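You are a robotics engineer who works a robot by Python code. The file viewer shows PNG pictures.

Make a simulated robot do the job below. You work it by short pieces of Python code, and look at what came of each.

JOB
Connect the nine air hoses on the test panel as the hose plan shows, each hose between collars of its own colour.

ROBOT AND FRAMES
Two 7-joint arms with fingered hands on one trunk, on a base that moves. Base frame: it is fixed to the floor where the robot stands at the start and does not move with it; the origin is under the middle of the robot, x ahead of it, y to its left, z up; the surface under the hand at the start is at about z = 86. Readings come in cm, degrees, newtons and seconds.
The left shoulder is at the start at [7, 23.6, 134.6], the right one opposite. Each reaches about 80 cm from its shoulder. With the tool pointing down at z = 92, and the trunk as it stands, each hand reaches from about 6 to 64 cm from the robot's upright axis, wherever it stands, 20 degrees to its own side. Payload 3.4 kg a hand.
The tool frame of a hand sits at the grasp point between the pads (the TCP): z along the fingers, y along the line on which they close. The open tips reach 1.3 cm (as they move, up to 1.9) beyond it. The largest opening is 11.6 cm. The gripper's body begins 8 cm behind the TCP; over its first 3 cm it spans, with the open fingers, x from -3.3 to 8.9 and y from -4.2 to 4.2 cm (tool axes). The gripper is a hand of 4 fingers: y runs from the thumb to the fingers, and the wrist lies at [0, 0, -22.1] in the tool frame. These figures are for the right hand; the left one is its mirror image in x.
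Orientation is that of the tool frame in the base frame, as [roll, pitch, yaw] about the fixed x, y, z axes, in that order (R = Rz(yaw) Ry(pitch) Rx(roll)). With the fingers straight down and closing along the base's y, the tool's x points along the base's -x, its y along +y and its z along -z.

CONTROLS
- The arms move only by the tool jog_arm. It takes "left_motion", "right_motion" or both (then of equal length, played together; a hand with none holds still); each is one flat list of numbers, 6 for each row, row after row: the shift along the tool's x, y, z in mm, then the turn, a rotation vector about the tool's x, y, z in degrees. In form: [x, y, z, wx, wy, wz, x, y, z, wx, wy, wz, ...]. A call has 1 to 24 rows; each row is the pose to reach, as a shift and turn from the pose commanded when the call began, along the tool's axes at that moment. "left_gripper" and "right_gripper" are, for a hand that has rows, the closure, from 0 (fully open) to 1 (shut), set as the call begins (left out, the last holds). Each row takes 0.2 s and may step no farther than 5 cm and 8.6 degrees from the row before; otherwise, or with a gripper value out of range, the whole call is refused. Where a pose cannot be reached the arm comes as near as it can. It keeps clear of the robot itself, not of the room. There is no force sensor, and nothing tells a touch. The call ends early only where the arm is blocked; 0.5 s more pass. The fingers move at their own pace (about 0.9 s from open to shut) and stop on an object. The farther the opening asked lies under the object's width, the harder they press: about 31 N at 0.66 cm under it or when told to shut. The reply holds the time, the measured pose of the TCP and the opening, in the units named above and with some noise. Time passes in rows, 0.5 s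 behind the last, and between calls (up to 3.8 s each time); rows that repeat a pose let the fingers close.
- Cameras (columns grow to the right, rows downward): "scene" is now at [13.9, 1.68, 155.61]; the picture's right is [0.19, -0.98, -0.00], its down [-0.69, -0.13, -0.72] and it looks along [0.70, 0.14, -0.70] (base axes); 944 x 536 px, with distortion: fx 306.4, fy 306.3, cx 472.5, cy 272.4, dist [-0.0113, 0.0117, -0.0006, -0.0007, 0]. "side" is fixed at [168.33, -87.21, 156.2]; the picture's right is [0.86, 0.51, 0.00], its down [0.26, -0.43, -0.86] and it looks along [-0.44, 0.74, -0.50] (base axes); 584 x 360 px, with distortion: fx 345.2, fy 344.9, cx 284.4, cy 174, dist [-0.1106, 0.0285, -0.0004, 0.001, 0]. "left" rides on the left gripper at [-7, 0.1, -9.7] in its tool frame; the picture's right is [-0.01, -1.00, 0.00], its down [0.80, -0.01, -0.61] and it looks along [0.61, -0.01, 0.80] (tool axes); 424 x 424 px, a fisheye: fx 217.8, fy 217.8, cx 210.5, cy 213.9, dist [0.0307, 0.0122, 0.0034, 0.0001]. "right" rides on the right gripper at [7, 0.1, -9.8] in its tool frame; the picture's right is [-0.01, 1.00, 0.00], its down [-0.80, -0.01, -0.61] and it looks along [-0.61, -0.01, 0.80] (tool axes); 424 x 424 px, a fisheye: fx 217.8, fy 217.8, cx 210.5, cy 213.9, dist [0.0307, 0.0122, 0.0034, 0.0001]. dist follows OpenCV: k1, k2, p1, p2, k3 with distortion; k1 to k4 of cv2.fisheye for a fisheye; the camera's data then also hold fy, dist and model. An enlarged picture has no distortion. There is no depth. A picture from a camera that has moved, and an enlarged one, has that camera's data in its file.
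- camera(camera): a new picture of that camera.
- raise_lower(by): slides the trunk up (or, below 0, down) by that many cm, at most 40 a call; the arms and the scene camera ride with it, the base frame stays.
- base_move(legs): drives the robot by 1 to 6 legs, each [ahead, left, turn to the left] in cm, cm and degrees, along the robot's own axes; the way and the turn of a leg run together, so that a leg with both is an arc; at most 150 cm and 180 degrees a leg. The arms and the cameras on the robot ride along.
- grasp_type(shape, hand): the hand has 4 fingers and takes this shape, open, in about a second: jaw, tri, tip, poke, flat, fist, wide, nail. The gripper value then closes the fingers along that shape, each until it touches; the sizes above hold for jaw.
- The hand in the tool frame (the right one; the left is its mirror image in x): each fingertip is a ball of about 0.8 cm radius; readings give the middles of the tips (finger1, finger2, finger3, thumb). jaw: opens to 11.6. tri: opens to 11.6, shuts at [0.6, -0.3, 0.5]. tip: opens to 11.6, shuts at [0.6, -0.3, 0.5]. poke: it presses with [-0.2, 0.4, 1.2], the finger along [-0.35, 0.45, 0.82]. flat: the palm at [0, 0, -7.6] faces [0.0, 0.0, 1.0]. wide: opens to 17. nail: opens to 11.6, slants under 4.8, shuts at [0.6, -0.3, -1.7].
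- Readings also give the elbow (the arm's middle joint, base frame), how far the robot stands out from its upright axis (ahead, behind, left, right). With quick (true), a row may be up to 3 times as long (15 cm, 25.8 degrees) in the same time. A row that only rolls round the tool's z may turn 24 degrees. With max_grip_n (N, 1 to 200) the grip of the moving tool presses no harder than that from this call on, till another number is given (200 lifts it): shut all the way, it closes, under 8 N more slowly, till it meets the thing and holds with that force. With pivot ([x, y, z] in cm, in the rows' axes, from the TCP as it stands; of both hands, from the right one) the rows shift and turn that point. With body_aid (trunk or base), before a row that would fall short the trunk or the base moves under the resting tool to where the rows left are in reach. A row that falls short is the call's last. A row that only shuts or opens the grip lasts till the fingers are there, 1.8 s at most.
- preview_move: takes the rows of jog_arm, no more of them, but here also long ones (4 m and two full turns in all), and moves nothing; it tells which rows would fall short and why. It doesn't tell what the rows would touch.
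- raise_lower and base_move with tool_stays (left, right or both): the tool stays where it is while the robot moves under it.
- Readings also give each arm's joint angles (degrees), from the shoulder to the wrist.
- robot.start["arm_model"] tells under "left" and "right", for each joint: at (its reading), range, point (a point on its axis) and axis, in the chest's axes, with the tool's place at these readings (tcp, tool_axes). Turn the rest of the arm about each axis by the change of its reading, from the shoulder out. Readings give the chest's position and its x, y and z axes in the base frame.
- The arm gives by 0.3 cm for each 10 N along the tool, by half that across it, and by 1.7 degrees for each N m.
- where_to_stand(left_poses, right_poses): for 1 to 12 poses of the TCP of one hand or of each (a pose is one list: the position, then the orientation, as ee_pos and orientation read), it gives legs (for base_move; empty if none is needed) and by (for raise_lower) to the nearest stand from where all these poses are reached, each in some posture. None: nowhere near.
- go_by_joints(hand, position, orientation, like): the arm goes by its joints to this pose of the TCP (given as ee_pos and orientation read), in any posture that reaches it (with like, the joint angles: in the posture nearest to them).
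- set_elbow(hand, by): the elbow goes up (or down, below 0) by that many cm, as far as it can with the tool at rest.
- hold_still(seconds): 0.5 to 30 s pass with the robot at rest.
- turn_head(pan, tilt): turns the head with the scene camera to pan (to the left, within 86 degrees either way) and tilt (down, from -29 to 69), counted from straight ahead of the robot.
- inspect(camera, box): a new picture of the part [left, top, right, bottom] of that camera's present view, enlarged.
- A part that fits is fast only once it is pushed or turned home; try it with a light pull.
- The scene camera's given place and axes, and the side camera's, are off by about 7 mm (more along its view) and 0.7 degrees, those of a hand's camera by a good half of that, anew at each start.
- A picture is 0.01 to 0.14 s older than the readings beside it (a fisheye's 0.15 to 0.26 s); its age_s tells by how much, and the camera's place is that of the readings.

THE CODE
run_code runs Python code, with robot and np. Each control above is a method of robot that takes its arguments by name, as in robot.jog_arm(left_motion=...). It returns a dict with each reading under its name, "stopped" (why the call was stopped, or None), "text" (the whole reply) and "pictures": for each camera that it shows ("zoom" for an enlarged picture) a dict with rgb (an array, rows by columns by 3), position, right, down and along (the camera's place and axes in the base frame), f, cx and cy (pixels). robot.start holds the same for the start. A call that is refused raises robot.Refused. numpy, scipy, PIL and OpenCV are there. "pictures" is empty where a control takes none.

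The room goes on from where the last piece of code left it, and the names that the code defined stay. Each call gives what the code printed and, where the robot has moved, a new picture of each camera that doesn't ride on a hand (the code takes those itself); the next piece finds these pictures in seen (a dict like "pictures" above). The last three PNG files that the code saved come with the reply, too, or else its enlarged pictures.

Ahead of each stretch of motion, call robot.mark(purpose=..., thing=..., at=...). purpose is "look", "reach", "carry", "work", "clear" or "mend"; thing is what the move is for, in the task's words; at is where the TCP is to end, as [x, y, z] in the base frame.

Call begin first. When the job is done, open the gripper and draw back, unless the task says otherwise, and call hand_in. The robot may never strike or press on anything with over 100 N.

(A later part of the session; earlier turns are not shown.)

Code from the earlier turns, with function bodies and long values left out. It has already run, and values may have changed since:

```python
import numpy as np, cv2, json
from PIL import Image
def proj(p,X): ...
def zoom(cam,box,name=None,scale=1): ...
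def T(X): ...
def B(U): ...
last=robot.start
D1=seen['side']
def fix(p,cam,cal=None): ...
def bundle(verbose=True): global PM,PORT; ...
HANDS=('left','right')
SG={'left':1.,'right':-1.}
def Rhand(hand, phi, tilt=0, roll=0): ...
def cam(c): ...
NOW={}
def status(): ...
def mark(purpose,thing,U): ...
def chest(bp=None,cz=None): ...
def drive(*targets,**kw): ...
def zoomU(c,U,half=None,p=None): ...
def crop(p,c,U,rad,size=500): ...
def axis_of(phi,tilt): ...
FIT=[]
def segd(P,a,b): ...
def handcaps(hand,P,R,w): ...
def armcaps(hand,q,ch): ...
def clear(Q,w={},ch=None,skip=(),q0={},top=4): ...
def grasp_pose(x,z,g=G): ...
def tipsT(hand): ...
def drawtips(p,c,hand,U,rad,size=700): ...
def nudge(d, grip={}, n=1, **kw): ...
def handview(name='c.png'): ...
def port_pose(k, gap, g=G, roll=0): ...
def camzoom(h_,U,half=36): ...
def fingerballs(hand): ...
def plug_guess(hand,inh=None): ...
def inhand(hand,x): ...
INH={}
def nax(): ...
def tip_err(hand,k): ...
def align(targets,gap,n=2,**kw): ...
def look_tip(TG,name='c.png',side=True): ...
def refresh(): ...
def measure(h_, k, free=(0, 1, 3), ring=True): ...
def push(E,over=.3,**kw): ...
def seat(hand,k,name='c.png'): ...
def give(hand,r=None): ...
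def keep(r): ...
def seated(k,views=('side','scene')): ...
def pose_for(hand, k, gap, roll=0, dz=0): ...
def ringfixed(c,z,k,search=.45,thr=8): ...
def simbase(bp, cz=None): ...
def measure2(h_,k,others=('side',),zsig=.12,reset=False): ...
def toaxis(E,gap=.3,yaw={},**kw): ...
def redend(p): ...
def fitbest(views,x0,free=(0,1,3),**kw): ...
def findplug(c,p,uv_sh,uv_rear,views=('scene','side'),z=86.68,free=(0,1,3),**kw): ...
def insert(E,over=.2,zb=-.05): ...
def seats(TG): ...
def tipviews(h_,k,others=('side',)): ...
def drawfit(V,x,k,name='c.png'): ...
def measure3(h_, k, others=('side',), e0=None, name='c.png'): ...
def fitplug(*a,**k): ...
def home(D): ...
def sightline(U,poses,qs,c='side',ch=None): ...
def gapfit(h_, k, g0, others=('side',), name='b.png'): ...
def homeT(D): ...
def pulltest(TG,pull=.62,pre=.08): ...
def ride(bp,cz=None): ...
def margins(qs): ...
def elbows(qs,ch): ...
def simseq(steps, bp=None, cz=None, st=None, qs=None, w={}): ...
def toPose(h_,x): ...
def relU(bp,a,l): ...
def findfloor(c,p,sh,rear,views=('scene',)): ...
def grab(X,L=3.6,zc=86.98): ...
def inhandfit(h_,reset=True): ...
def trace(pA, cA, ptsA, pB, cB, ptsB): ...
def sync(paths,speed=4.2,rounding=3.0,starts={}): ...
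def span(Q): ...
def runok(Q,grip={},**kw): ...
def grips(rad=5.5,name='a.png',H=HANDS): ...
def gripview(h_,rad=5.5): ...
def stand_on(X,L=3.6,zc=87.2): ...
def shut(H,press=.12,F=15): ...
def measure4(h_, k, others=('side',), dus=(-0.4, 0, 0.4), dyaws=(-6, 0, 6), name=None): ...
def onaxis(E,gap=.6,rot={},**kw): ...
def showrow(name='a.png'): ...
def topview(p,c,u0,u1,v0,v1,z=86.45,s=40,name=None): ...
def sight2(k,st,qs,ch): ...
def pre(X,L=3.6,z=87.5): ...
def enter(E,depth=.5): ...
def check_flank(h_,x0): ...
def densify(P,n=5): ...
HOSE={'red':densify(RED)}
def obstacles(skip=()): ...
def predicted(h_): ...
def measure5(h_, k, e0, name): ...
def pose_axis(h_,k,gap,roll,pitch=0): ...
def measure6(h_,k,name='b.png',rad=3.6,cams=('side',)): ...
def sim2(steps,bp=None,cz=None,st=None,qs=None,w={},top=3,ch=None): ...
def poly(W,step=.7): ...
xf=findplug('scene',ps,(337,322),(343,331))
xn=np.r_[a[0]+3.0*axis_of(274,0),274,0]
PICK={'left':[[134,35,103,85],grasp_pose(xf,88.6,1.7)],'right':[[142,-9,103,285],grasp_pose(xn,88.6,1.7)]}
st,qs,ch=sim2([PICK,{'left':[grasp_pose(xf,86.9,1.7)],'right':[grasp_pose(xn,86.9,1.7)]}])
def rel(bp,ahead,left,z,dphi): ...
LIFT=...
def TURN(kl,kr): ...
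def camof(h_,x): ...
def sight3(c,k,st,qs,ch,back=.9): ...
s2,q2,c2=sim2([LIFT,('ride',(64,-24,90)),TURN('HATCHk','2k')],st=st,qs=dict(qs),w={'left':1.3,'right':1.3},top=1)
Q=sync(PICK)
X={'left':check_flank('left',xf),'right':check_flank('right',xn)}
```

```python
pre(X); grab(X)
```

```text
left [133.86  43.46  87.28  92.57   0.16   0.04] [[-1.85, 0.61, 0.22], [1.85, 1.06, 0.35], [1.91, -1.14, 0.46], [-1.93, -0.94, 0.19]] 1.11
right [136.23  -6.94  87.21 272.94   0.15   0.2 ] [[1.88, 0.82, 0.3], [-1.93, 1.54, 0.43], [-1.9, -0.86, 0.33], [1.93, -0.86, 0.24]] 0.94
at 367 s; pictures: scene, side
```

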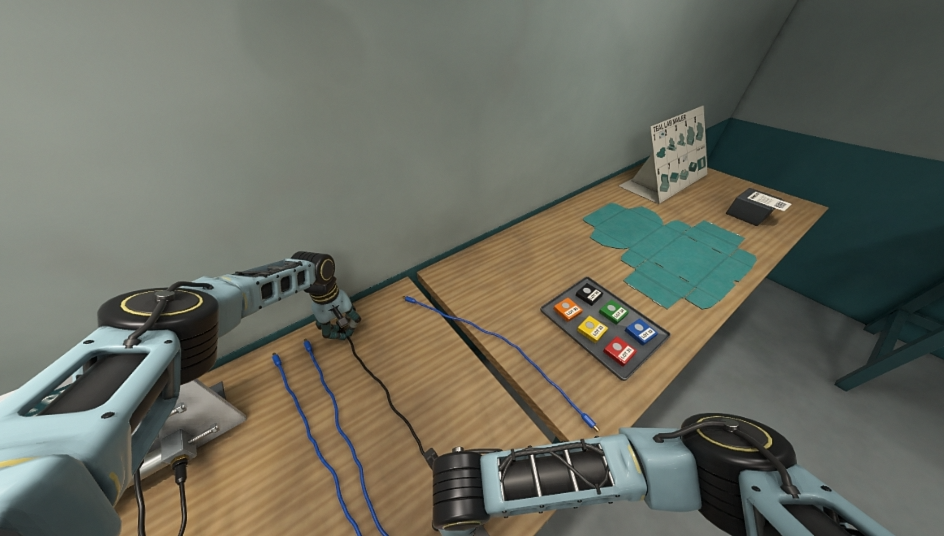

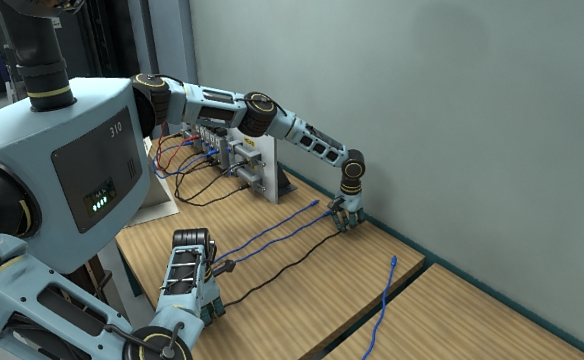

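```python
FIT.clear(); inhandfit('left'); inhandfit('right'); showrow()
```

```text
left in hand [3.84 0.11 0.75] yaw -0.4 0.27
right in hand [-3.79  0.3   0.75] yaw 1.9 0.34
at 370 s; pictures: a.png
```

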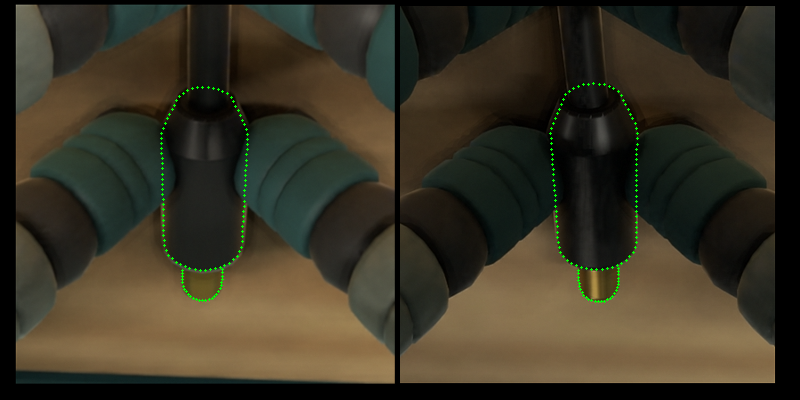

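```python
mark('carry','black hose for valve 2 and HATCH',[43.7,22.3,102.3])
LIFT['left'][0]=[133.9,41.6,92,95]; LIFT['right'][0]=[136.5,-6.5,92,275]
Q=sync(LIFT); span(Q); runok(Q,{'left':1,'right':1},max_grip_n=10)
grips()
```

```text
span [49.7 48.4 47.8 47.5 47.5 47.5 47.6 47.4 47.2 47.2 47.3 47.6 47.9 48.1]
{"left joints allow a turn about the tool's z of": [230.0, -110.0], "right joints allow a turn about the tool's z of": [120.0, -210.0]}
None
left [141.99  18.19 115.72 132.14  -0.23  -0.  ] w 0.9 elb [111.93  23.85 137.6 ] q [107.1, 53.2, -99.7, 113.0, 100.9, -89.5, 58.8]
right [173.12 -19.45 113.85 311.95  -0.29  -0.19] w 0.9 elb [168.9  -49.73 132.02] q [83.7, 73.0, -76.5, 118.4, 92.2, -97.2, 45.7]
base [122.82 -25.26  42.1 ] chest z 132.53 t 374.2
[[-1.85, 0.61, 0.22], [1.85, 1.06, 0.35], [1.87, -1.31, 0.49], [-1.84, -0.91, 0.23]] [[1.88, 0.82, 0.3], [-1.84, 1.45, 0.4], [-1.8, -1.02, 0.48], [1.93, -0.86, 0.24]]
at 374 s; pictures: scene, side, a.png
```

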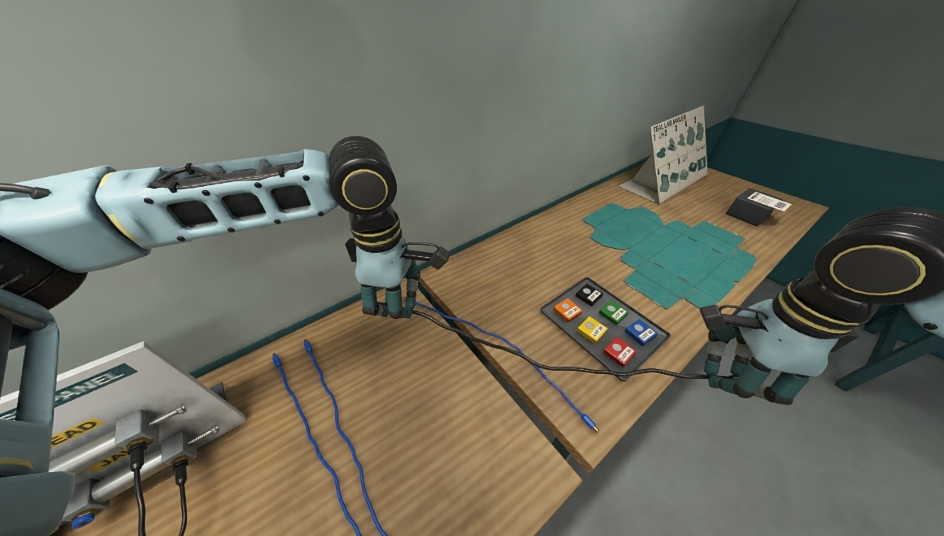

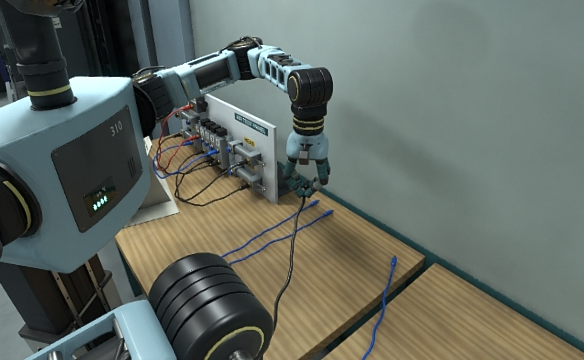

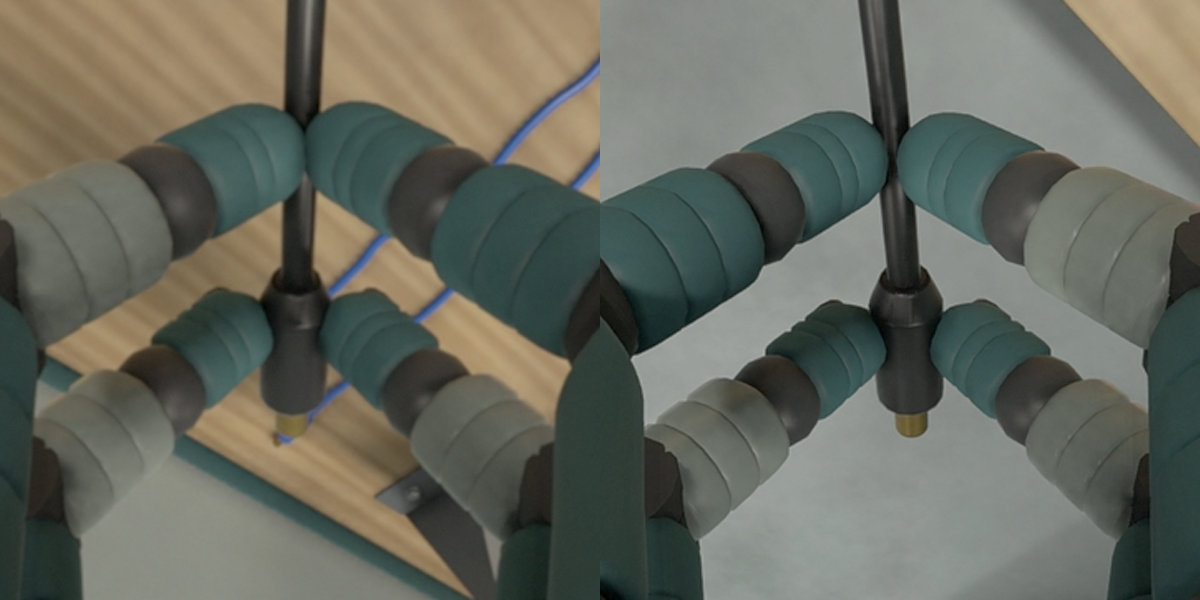

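```python
r=drive((93,-26.5,68),(64,-24,90)); print(r['stopped']); status(); print(last['left_fingertips'],last['right_fingertips'])
grips()
```

```text
None
left [ 44.42  19.18 115.77 179.98  -0.09   0.25] w 0.89 elb [ 19.96   0.7  137.59] q [107.0, 53.0, -99.7, 112.7, 101.0, -89.8, 58.8]
right [ 93.1   17.01 113.88 359.72  -0.3   -0.21] w 0.9 elb [112.64  -6.41 132.11] q [83.7, 72.9, -76.5, 118.3, 92.1, -97.2, 45.6]
base [ 63.71 -24.31  90.1 ] chest z 132.51 t 378.5
[[-1.85, 0.61, 0.22], [1.85, 1.06, 0.35], [1.87, -1.31, 0.49], [-1.84, -0.91, 0.23]] [[1.88, 0.82, 0.3], [-1.84, 1.45, 0.4], [-1.8, -1.02, 0.48], [1.93, -0.86, 0.24]]
at 378 s; pictures: scene, side, a.png
```

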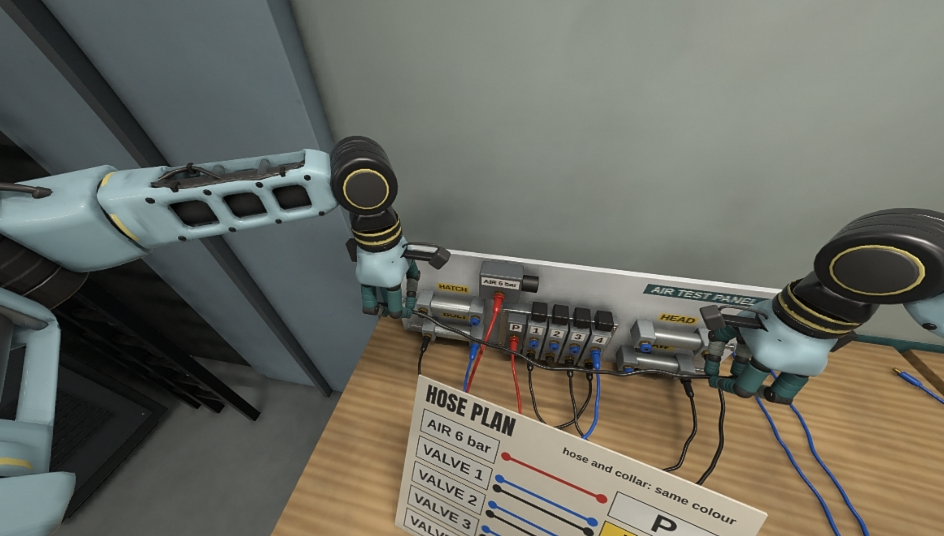

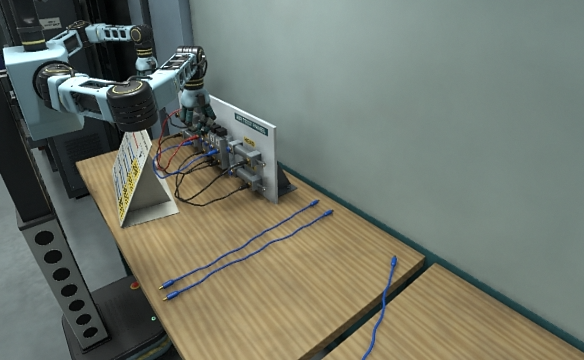

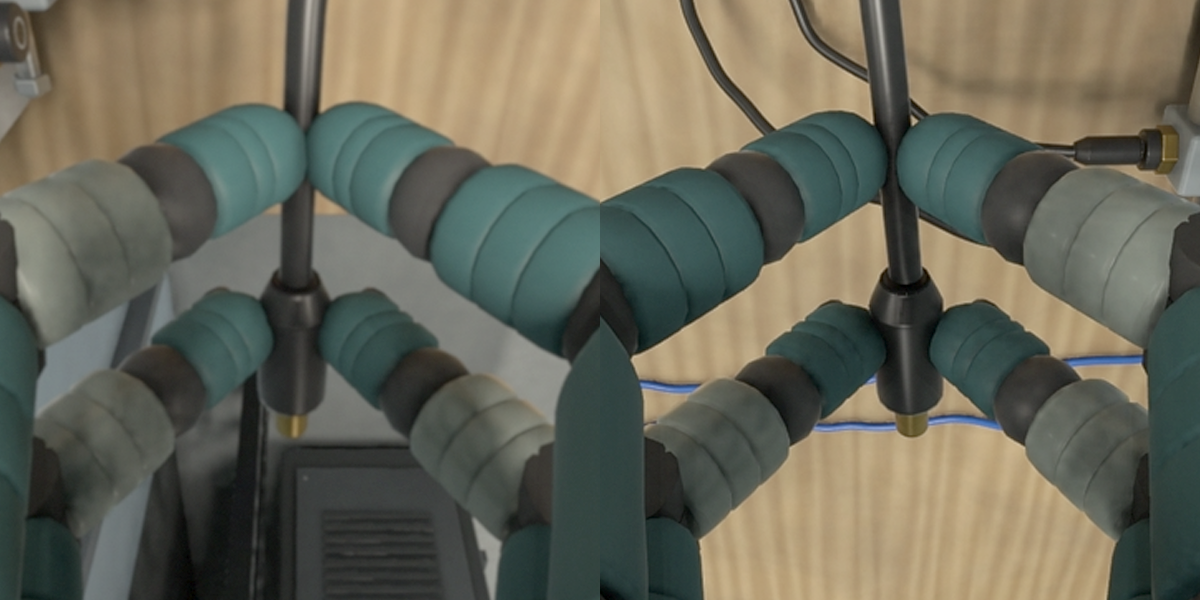

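```python
z=zoom('scene',[400,270,640,406]); q=fix(z,'scene'); im=cv2.resize(z['rgb'],None,fx=1.6,fy=1.6,interpolation=cv2.INTER_CUBIC)
for k in PORT:
    uv=np.array(proj(q,B(PORT[k])))*1.6+.3; cv2.circle(im,(int(round(uv[0])),int(round(uv[1]))),2,(0,255,0),-1)
Image.fromarray(im).save('b.png')
def inhand2(h_,others,rad=2.8):
    P,R=NOW[h_+'c']; x0=plug_guess(h_,INH[h_]); x0[:3]+=P-NOW[h_][0]; a=axis_of(*x0[3:])
    V=[(h_,zoomU(h_,x0[:3]-a,46))]
    x,s=fitbest(V,x0,occl=fingerballs(h_)); FIT.pop()
    V+=[(c,zoomU(c,x[:3],None if c not in HANDS else 40)) for c in others]; best=None; d=T(V[0][1]['position'])-x[:3]; d/=d[2]
    for dz in (-.3,-.1,.1,.3):
        for dt in (-6,0,5):
            y,sc=fitplug(V,x+np.r_[d*dz,0,dt],free=(0,1,2,3,4),occl=fingerballs(h_),sigmas=(.04,.02),rad=rad,prior=(x.copy(),np.array([1,1,.5,4,8.])))
            if best is None or sc>best[1]: best=(y,sc,FIT[-1])
            FIT.pop()
    x,sc,im=best; FIT.append(im); out=(R.T@(x[:3]-P),R.T@axis_of(*x[3:])); print(h_,others,out,sc); return out
FIT.clear(); i1=inhand2('right',()); i2=inhand2('left',()); i3=inhand2('right',('side',)); showrow()
```

```text
right () (array([-3.59,  0.2 ,  0.88]), array([-1.  ,  0.04,  0.08])) 0.42
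left () (array([3.64, 0.14, 0.83]), array([1.  , 0.02, 0.05])) 0.35
right ('side',) (array([-3.61,  0.2 ,  0.9 ]), array([-1.  ,  0.04,  0.07])) 0.4
at 378 s; pictures: b.png, a.png
```

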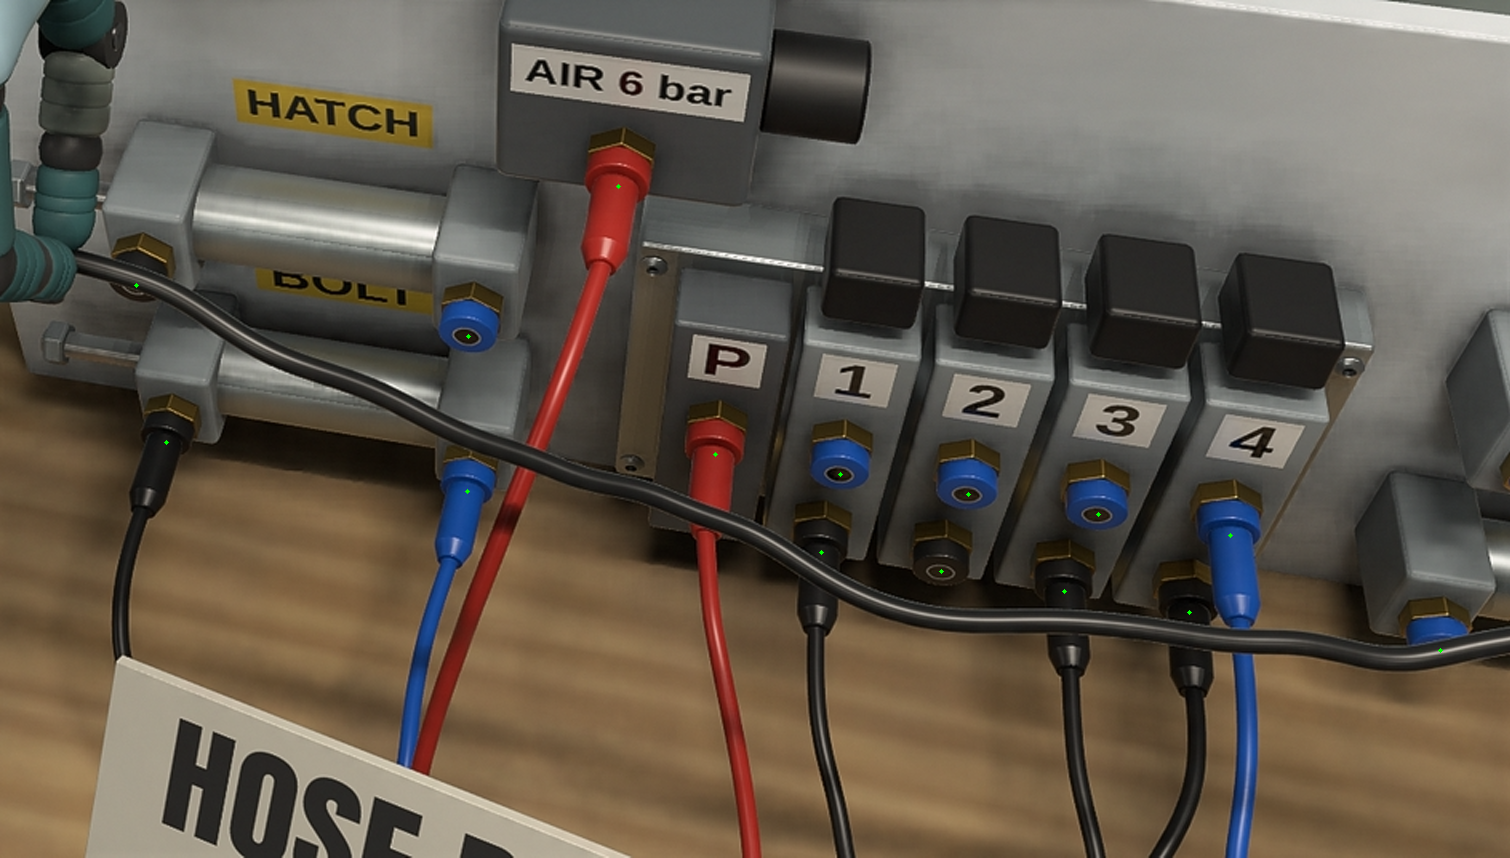

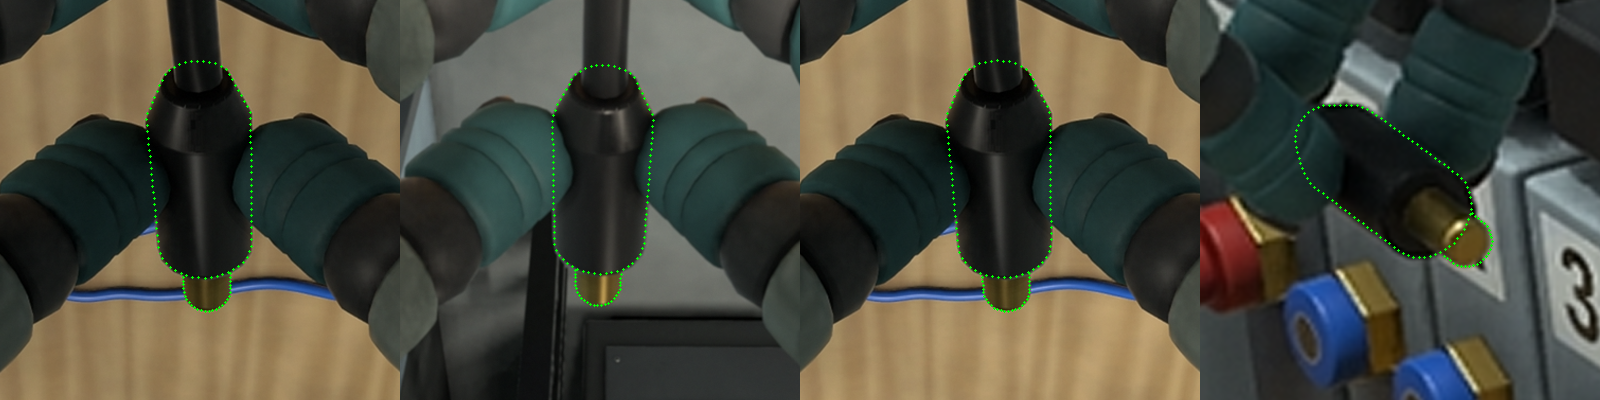

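```python
INH['right']=i3; INH['left']=i2; TG={'left':'HATCHk','right':'2k'}
PT=TURN('HATCHk','2k'); PT['left'][-1]=pose_axis('left','HATCHk',.9,0,-1); PT['right'][-1]=pose_axis('right','2k',.9,0,-1)
print(PT['left'][-1],PT['right'][-1])
Q=sync(PT); span(Q); clear(Q,{'left':1.0,'right':1.0},top=6)
mark('carry','black hose plugs to valve 2 and HATCH',PT['right'][-1]); runok(Q)
```

```text
[ 43.78  22.42 102.24  91.15   1.91   0.  ] [72.48 21.93 93.5  88.02  3.26  0.  ]
span [48.  46.6 44.7 43.  41.5 39.9 38.3 36.7 35.1 33.6 32.2 30.7 29.5 29.8 30. ]
right/tip/3k 1.0@14; right/tip/1k 1.1@14; right/link/1k 1.8@14; right/link/3k 1.9@14; right/link/red 2.2@14; right/link/b4 2.4@13; left/cam/sign 4.9@8; right/cam/sign 5.9@9; both// 18.0@12 | n 15
{"left joints allow a turn about the tool's z of": [140.0, -200.0], "right joints allow a turn about the tool's z of": [240.0, -150.0]}
None
left [ 43.72  22.45 102.22  91.14   2.19   0.21] w 0.92 elb [ 21.31   2.79 132.85] q [92.2, 49.4, -107.2, 105.6, 85.0, -73.5, -32.0]
right [72.54 21.72 93.59 87.92  3.21  0.04] w 0.88 elb [ 98.52   6.44 123.6 ] q [68.9, 29.8, -94.0, 93.8, 67.2, -75.9, -20.3]
base [ 63.71 -24.31  90.  ] chest z 132.79 t 382.0
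[[-1.85, 0.61, 0.22], [1.85, 1.06, 0.35], [1.86, -1.21, 0.32], [-1.84, -0.91, 0.23]] [[1.88, 0.82, 0.3], [-1.84, 1.45, 0.4], [-1.8, -1.02, 0.48], [1.93, -0.86, 0.24]]
at 382 s; pictures: scene, side
```

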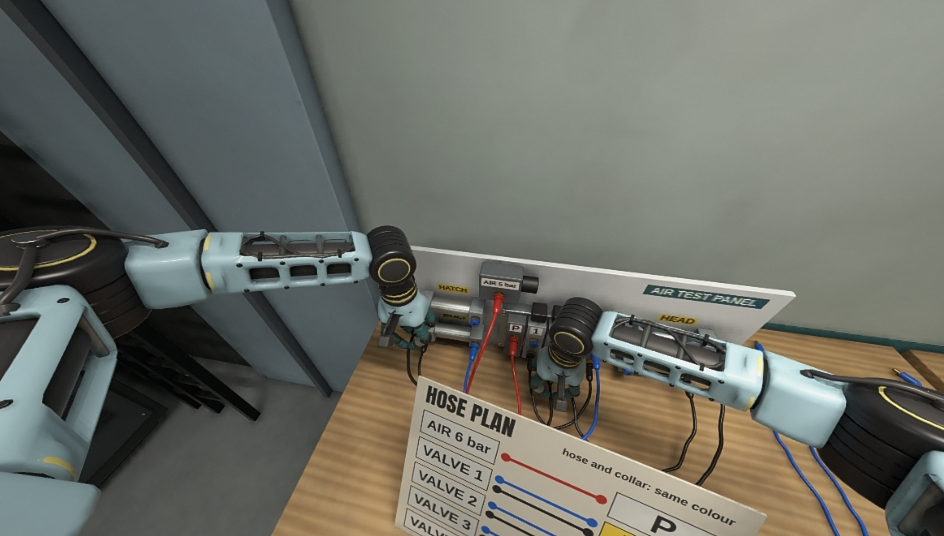

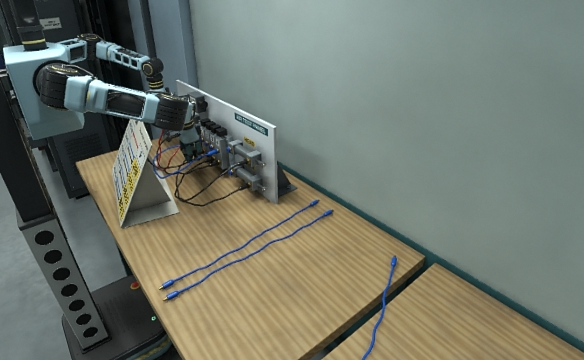

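```python
FIT.clear(); E={'left':measure4('left','HATCHk',others=()),'right':measure4('right','2k',others=())}
ia=inhand2('left',()); ib=inhand2('right',()); showrow()
Image.fromarray(np.hstack([cv2.resize(crop(zoomU(c,PORT[k]-nax(),h),c,PORT[k]-nax(),3,550)['rgb'],(550,550)) for c,k,h in [('left','2k',36),('side','2k',None),('scene','HATCHk',None)]])).save('b.png')
```

```text
left HATCHk err [-0.08 -1.04  0.03] (hand cam only [-0.11 -1.04  0.08] ) yaw -0.4 tilt -3.2 fit 0.31 ringoff [-0.   -0.05 -0.07] inhand [3.42 0.19 0.82]
right 2k err [ 0.06 -1.06 -0.01] (hand cam only [ 0.06 -1.04  0.03] ) yaw -0.1 tilt -2.9 fit 0.32 ringoff [0.05 0.05 0.07] inhand [-3.76  0.25  0.9 ]
left () (array([3.71, 0.17, 1.08]), array([1.  , 0.02, 0.05])) 0.34
right () (array([-3.93,  0.25,  1.12]), array([-1.  ,  0.04,  0.07])) 0.34
at 397 s; pictures: a.png, b.png
```

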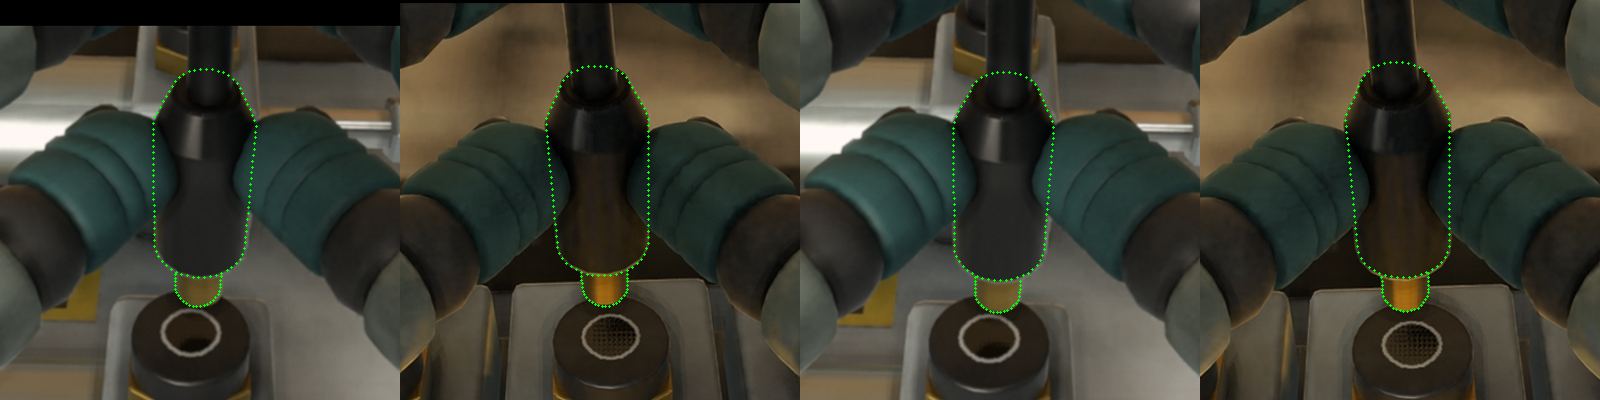

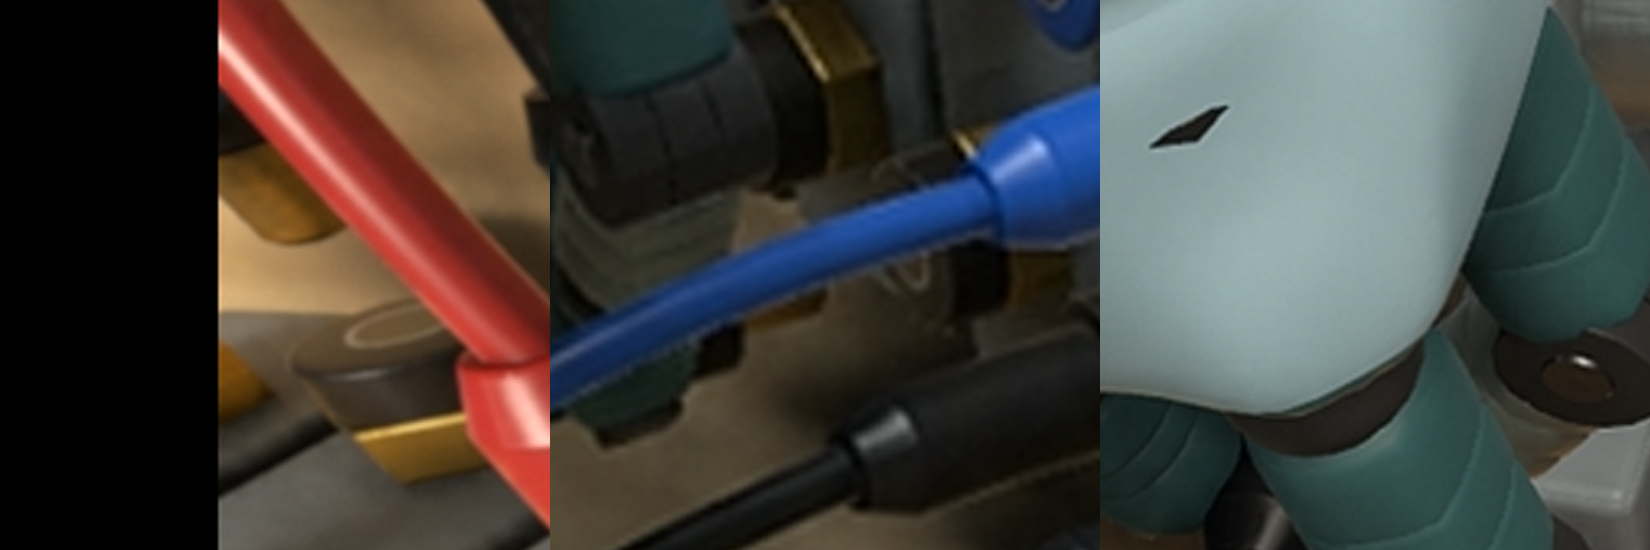

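```python
def burst(req):
    # req: list of (camera, U, half): all pictures in one go, no computing between
    full={c:cam(c) for c in {r[0] for r in req}}
    return [zoomU(c,U,hf,p=full[c]) for c,U,hf in req]
U2=PORT['2k']-nax()*1.8; UH=PORT['HATCHk']-nax()*1.8
Z=burst([('right',U2,48),('left',UH,48),('left',U2,36),('side',U2,None)])
print([z.get('age_s') for z in Z])
def fit1(h_,k,V,x0,rad=2.8,ring=True):
    # V: [(cam,zoom)], first is the hand's own
    z,off=ringfixed(h_,V[0][1],k) if ring else (V[0][1],None); o=np.zeros(3) if off is None else off
    P,R=NOW[h_+'c']; balls=[(X_+(P-NOW[h_][0])-o,r*.9) for X_,r in fingerballs(h_)]; VV=[(h_,z)]+list(V[1:]); x0=x0.copy()
    x,sc=fitbest([VV[0]],x0,occl=balls); FIT.pop(); best=None; d=T(z['position'])-x[:3]; d/=d[2]; res=[]
    for dz in (-.45,-.3,-.1,.1,.3):
        for dt in (-5,0,4):
            y,sc=fitplug(VV,x+np.r_[d*dz,0,dt],free=(0,1,2,3,4),occl=balls,sigmas=(.04,.02),rad=rad,prior=(x.copy(),np.array([1,1,.6,4,8.])))
            res.append(np.r_[y[:3]+1.2*axis_of(*y[3:])-PORT[k],y[3:],sc*100])
            if best is None or sc>best[1]: best=(y,sc,FIT[-1])
            FIT.pop()
    x,sc,im=best; FIT.append(im); e=x[:3]+1.2*axis_of(*x[3:])-PORT[k]; inh=(R.T@(x[:3]-(P-o)),R.T@axis_of(*x[3:]))
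    res=np.array(res); print(h_,k,'err',e,'ang',x[3:],'sc',sc,'ring',off,'inhand',inh[0]); print(res[np.argsort(-res[:,-1])[:4]])
    return e,x,inh,VV
FIT.clear()
eR,xR,iR,VR=fit1('right','2k',[('right',Z[0])],plug_guess('right',ib))
eL,xL,iL,VL=fit1('left','HATCHk',[('left',Z[1])],plug_guess('left',ia)); showrow()
zl2,o2=ringfixed('left',Z[2],'2k',.35); print(o2)
drawfit([(c,crop(v,c,PORT['2k']-nax()*.8,2.5,700)) for c,v in [('left',zl2),('side',Z[3])]],xR,'2k','b.png')
```

```text
[0.174, 0.2, 0.176, 0.087]
right 2k err [ 0.06 -0.83 -0.24] ang [90.25 -0.75] sc 0.34 ring [0.05 0.06 0.07] inhand [-3.97  0.25  1.18]
[[ 0.06 -0.83 -0.24 90.25 -0.75 34.  ]
 [ 0.07 -0.83 -0.24 90.21 -0.76 34.  ]
 [ 0.07 -0.84 -0.24 90.21 -0.8  34.  ]
 [ 0.07 -0.8  -0.26 90.21 -0.51 34.  ]]
left HATCHk err [-0.14 -0.62 -0.31] ang [90.11 -0.14] sc 0.36 ring [-0.01 -0.05 -0.06] inhand [3.83 0.15 1.24]
[[-0.14 -0.62 -0.31 90.11 -0.14 36.  ]
 [-0.14 -0.56 -0.35 90.14  0.48 35.  ]
 [-0.15 -0.6  -0.32 90.22  0.18 35.  ]
 [-0.14 -0.64 -0.29 90.1  -0.19 35.  ]]
None
at 401 s; pictures: a.png, b.png
```

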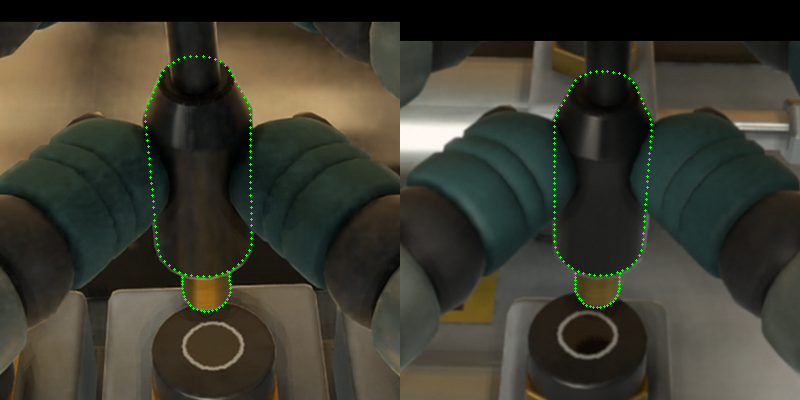

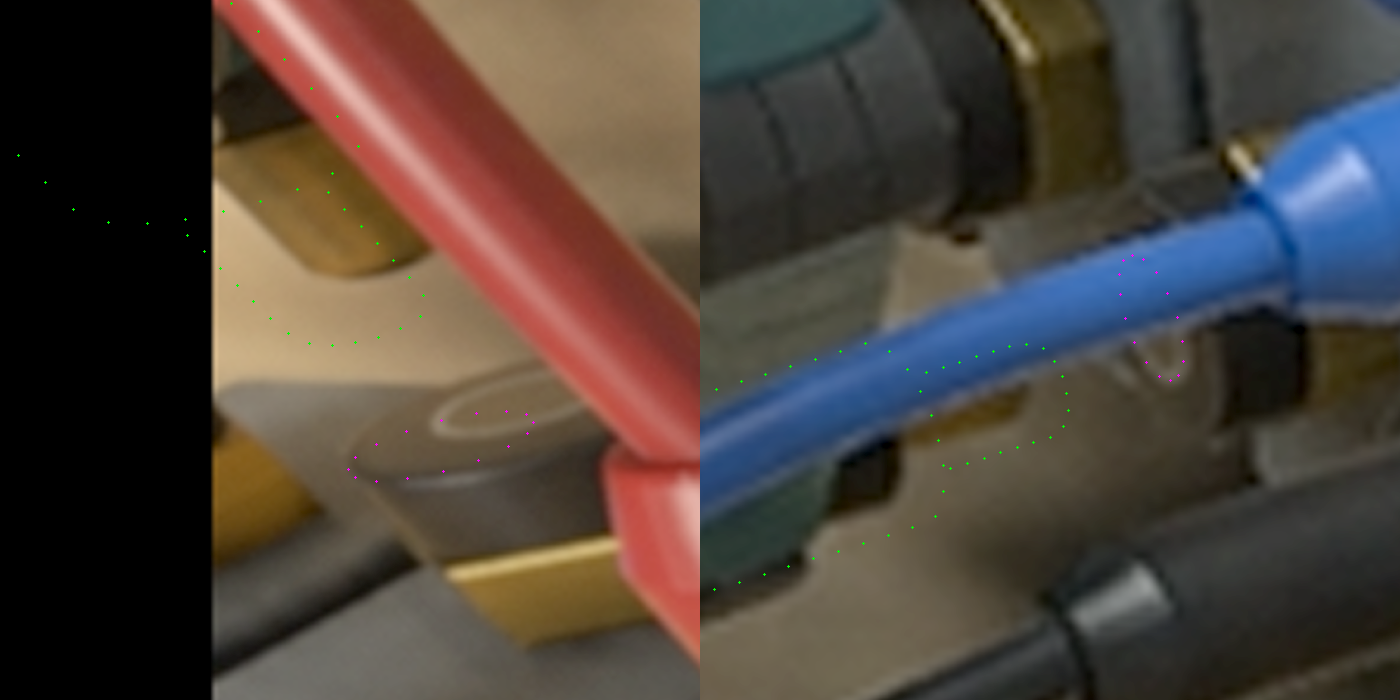

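```python
E={'left':np.array([-.11,-1.0,-.02]),'right':np.array([.06,-1.07,-.02])}
mark('work','black hose plugs into valve 2 and HATCH',NOW['right'][0]+np.array([0,2.2,0]))
print(T(last['chest position'])); enter(E,.6)
```

```text
[ 63.84 -23.72 132.79]
left moved [0.21 1.4  0.15] asked [0.11 1.6  0.02] [[-1.85, 0.61, 0.22], [1.91, 0.96, 0.43], [1.9, -1.25, 0.48], [-1.84, -0.91, 0.23]]
right moved [-0.05  1.63  0.03] asked [-0.06  1.67  0.02] [[1.88, 0.82, 0.3], [-1.91, 1.28, 0.4], [-1.8, -1.02, 0.48], [1.93, -0.86, 0.24]]
chest [ 63.71 -24.09 132.79]
at 402 s; pictures: scene, side
```

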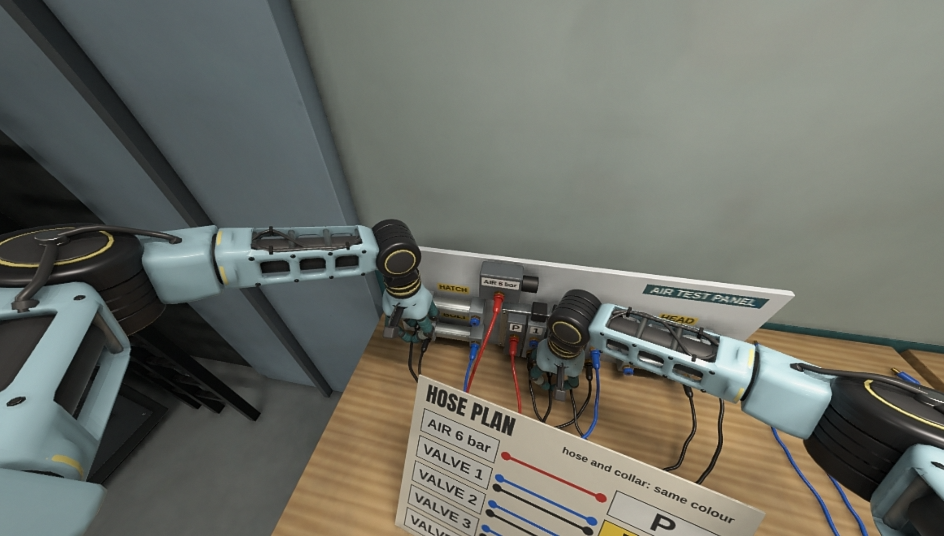

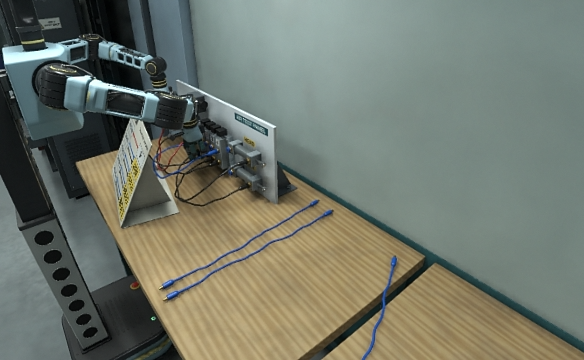

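```python
seats(TG)
```

```text
at 402 s; pictures: c.png
```

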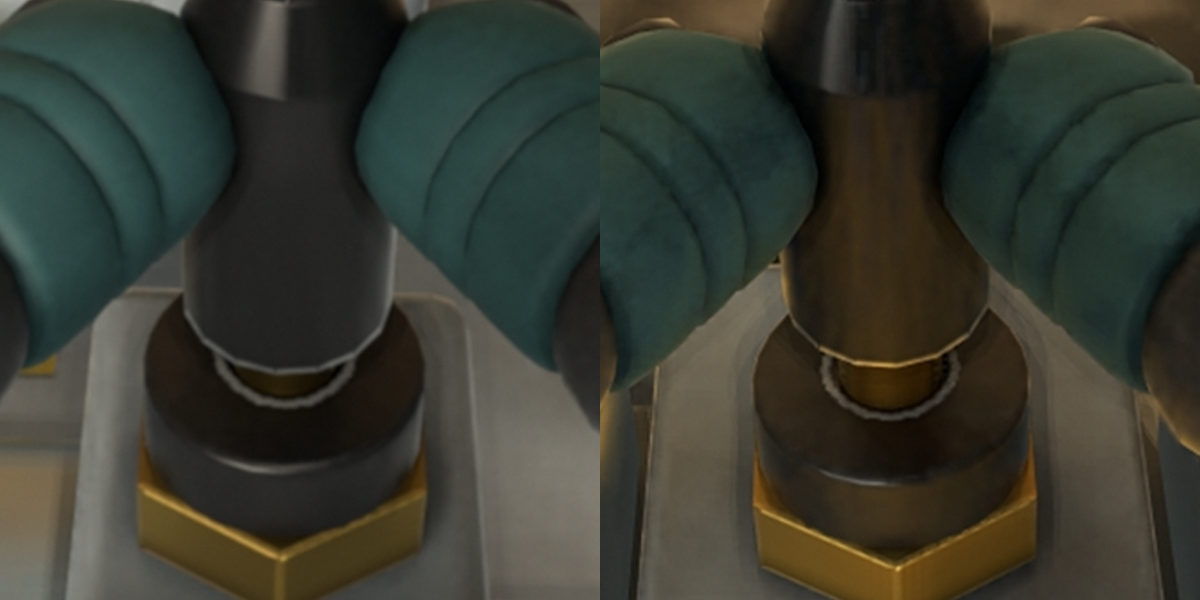

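```python
homeT({'left':[0,1.15,0],'right':[0,1.3,0]}); print(T(last['chest position']))
```

```text
left moved [0.01 1.01 0.19] asked [0, 1.15, 0] [[-1.92, 0.52, 0.12], [1.91, 0.61, 0.33], [1.88, -0.71, 0.28], [-1.84, -0.91, 0.23]] 0.63
right moved [0.1  1.15 0.04] asked [0, 1.3, 0] [[1.88, 0.82, 0.3], [-1.88, 1.41, 0.47], [-1.96, -0.9, 0.44], [1.93, -0.86, 0.24]] 0.81
chest [ 0.03 -0.23 -0.34]
[ 63.74 -24.33 132.45]
at 404 s; pictures: scene, side
```

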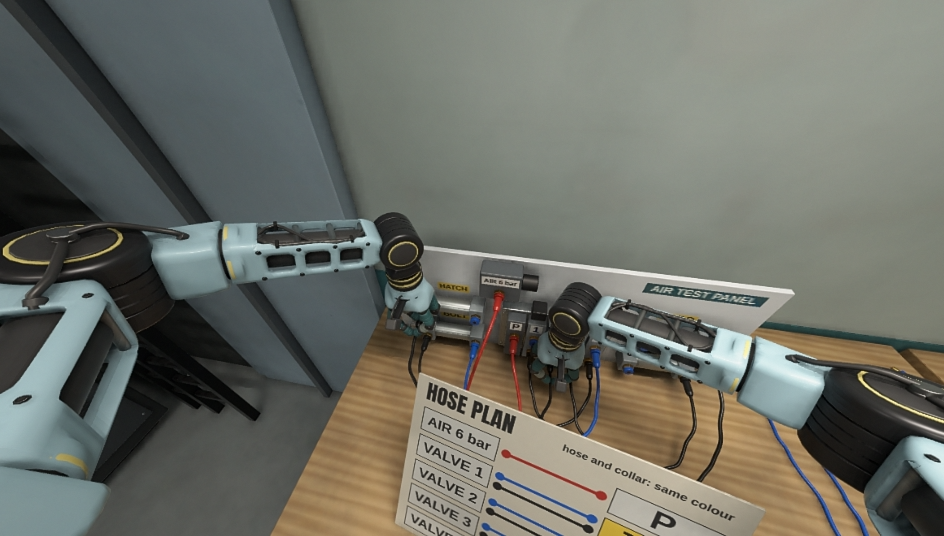

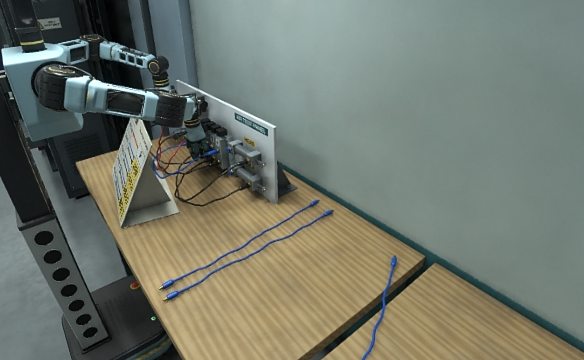

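```python
seats(TG)
```

```text
at 404 s; pictures: c.png
```

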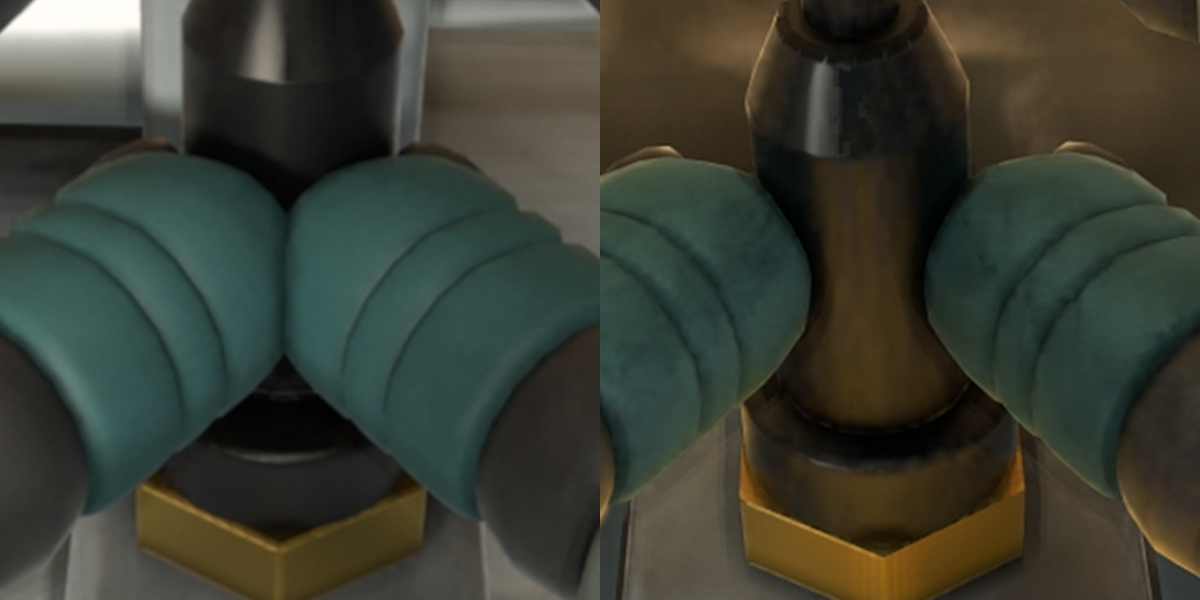

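```python
mark('mend','regrip black hose plug in HATCH; pull test at valve 2',[43.94,24.45,101.95])
V0=seat('right','2k'); P0=NOW['right'][0].copy()
nudge({'left':[[0,-.3,0],[0,-.65,-.2],[0,-1.0,-.6]],'right':[[0,-.25,0],[0,-.65,0],[0,-1.1,0]]},grip={'left':.81})
print('right moved under pull',NOW['right'][0]-P0,last['right_fingertips'],'chest',T(last['chest position'])); status()
seats(TG)
```

```text
right moved under pull [-0.09 -0.66 -0.02] [[1.84, 0.57, 0.26], [-1.91, 1.21, 0.42], [-1.89, -0.81, 0.31], [1.85, -0.63, 0.21]] chest [ 63.77 -23.9  132.71]
left [ 43.97  24.06 101.74  91.3    2.03   0.13] w 2.29 elb [ 22.29   3.58 132.65] q [91.9, 46.7, -107.5, 100.8, 86.3, -72.8, -34.1]
right [72.49 23.84 93.64 87.85  3.62  0.09] w 0.61 elb [ 97.56   6.73 123.96] q [70.6, 27.8, -94.5, 88.9, 69.1, -74.8, -23.1]
base [ 63.71 -24.32  90.  ] chest z 132.71 t 405.4
at 406 s; pictures: scene, side, c.png
```

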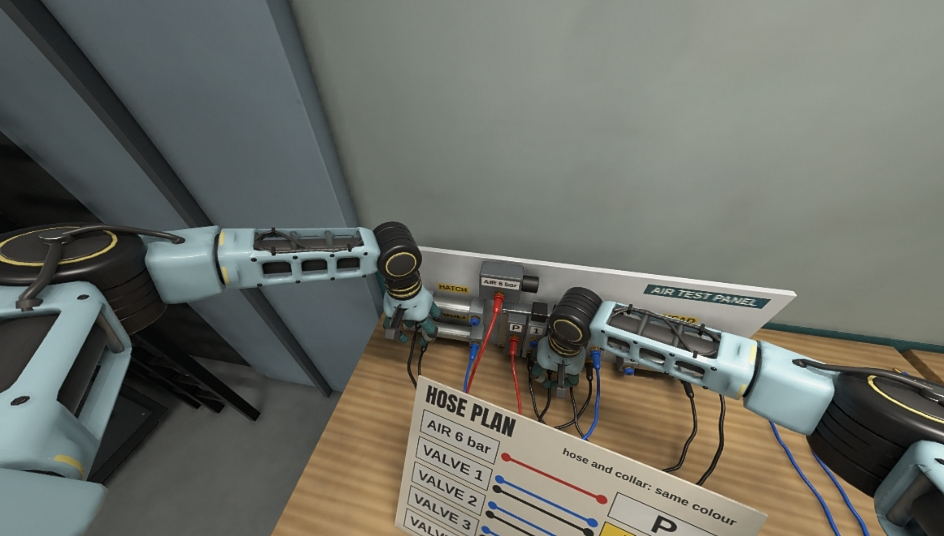

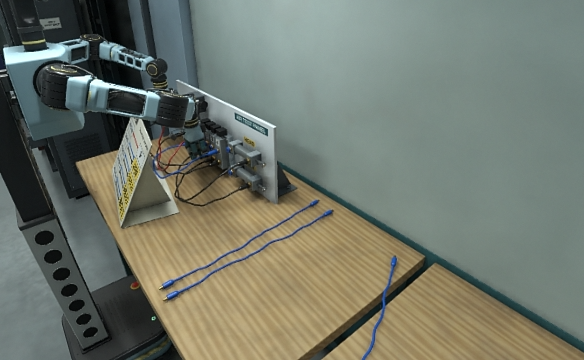

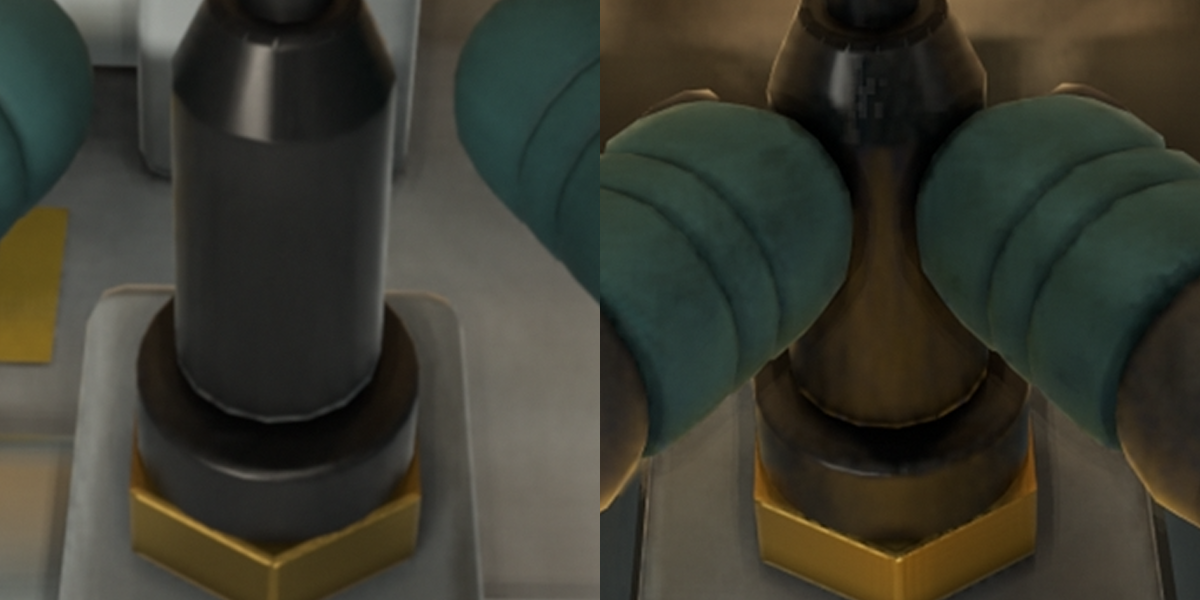

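```python
mark('mend','regrip black hose plug in valve 2',[72.45,24.1,93.1])
nudge({'left':[[0,.1,0],[-.03,.3,.03],[-.05,.42,.05]],'right':[[0,.15,0],[0,.3,-.3],[0,.4,-.55]]},grip={'right':.84})
status(); print(T(last['chest position'])); seats(TG)
```

```text
left [ 43.97  24.36 101.91  91.21   2.01   0.09] w 2.29 elb [ 22.44   3.58 132.48] q [91.9, 46.3, -107.2, 99.8, 86.6, -73.0, -34.8]
right [72.59 24.12 92.97 87.93  3.29  0.02] w 1.79 elb [ 97.27   6.74 123.57] q [69.9, 27.2, -94.7, 87.2, 69.1, -74.1, -24.1]
base [ 63.71 -24.31  90.  ] chest z 132.71 t 407.6
[ 63.78 -23.91 132.71]
at 408 s; pictures: scene, side, c.png
```

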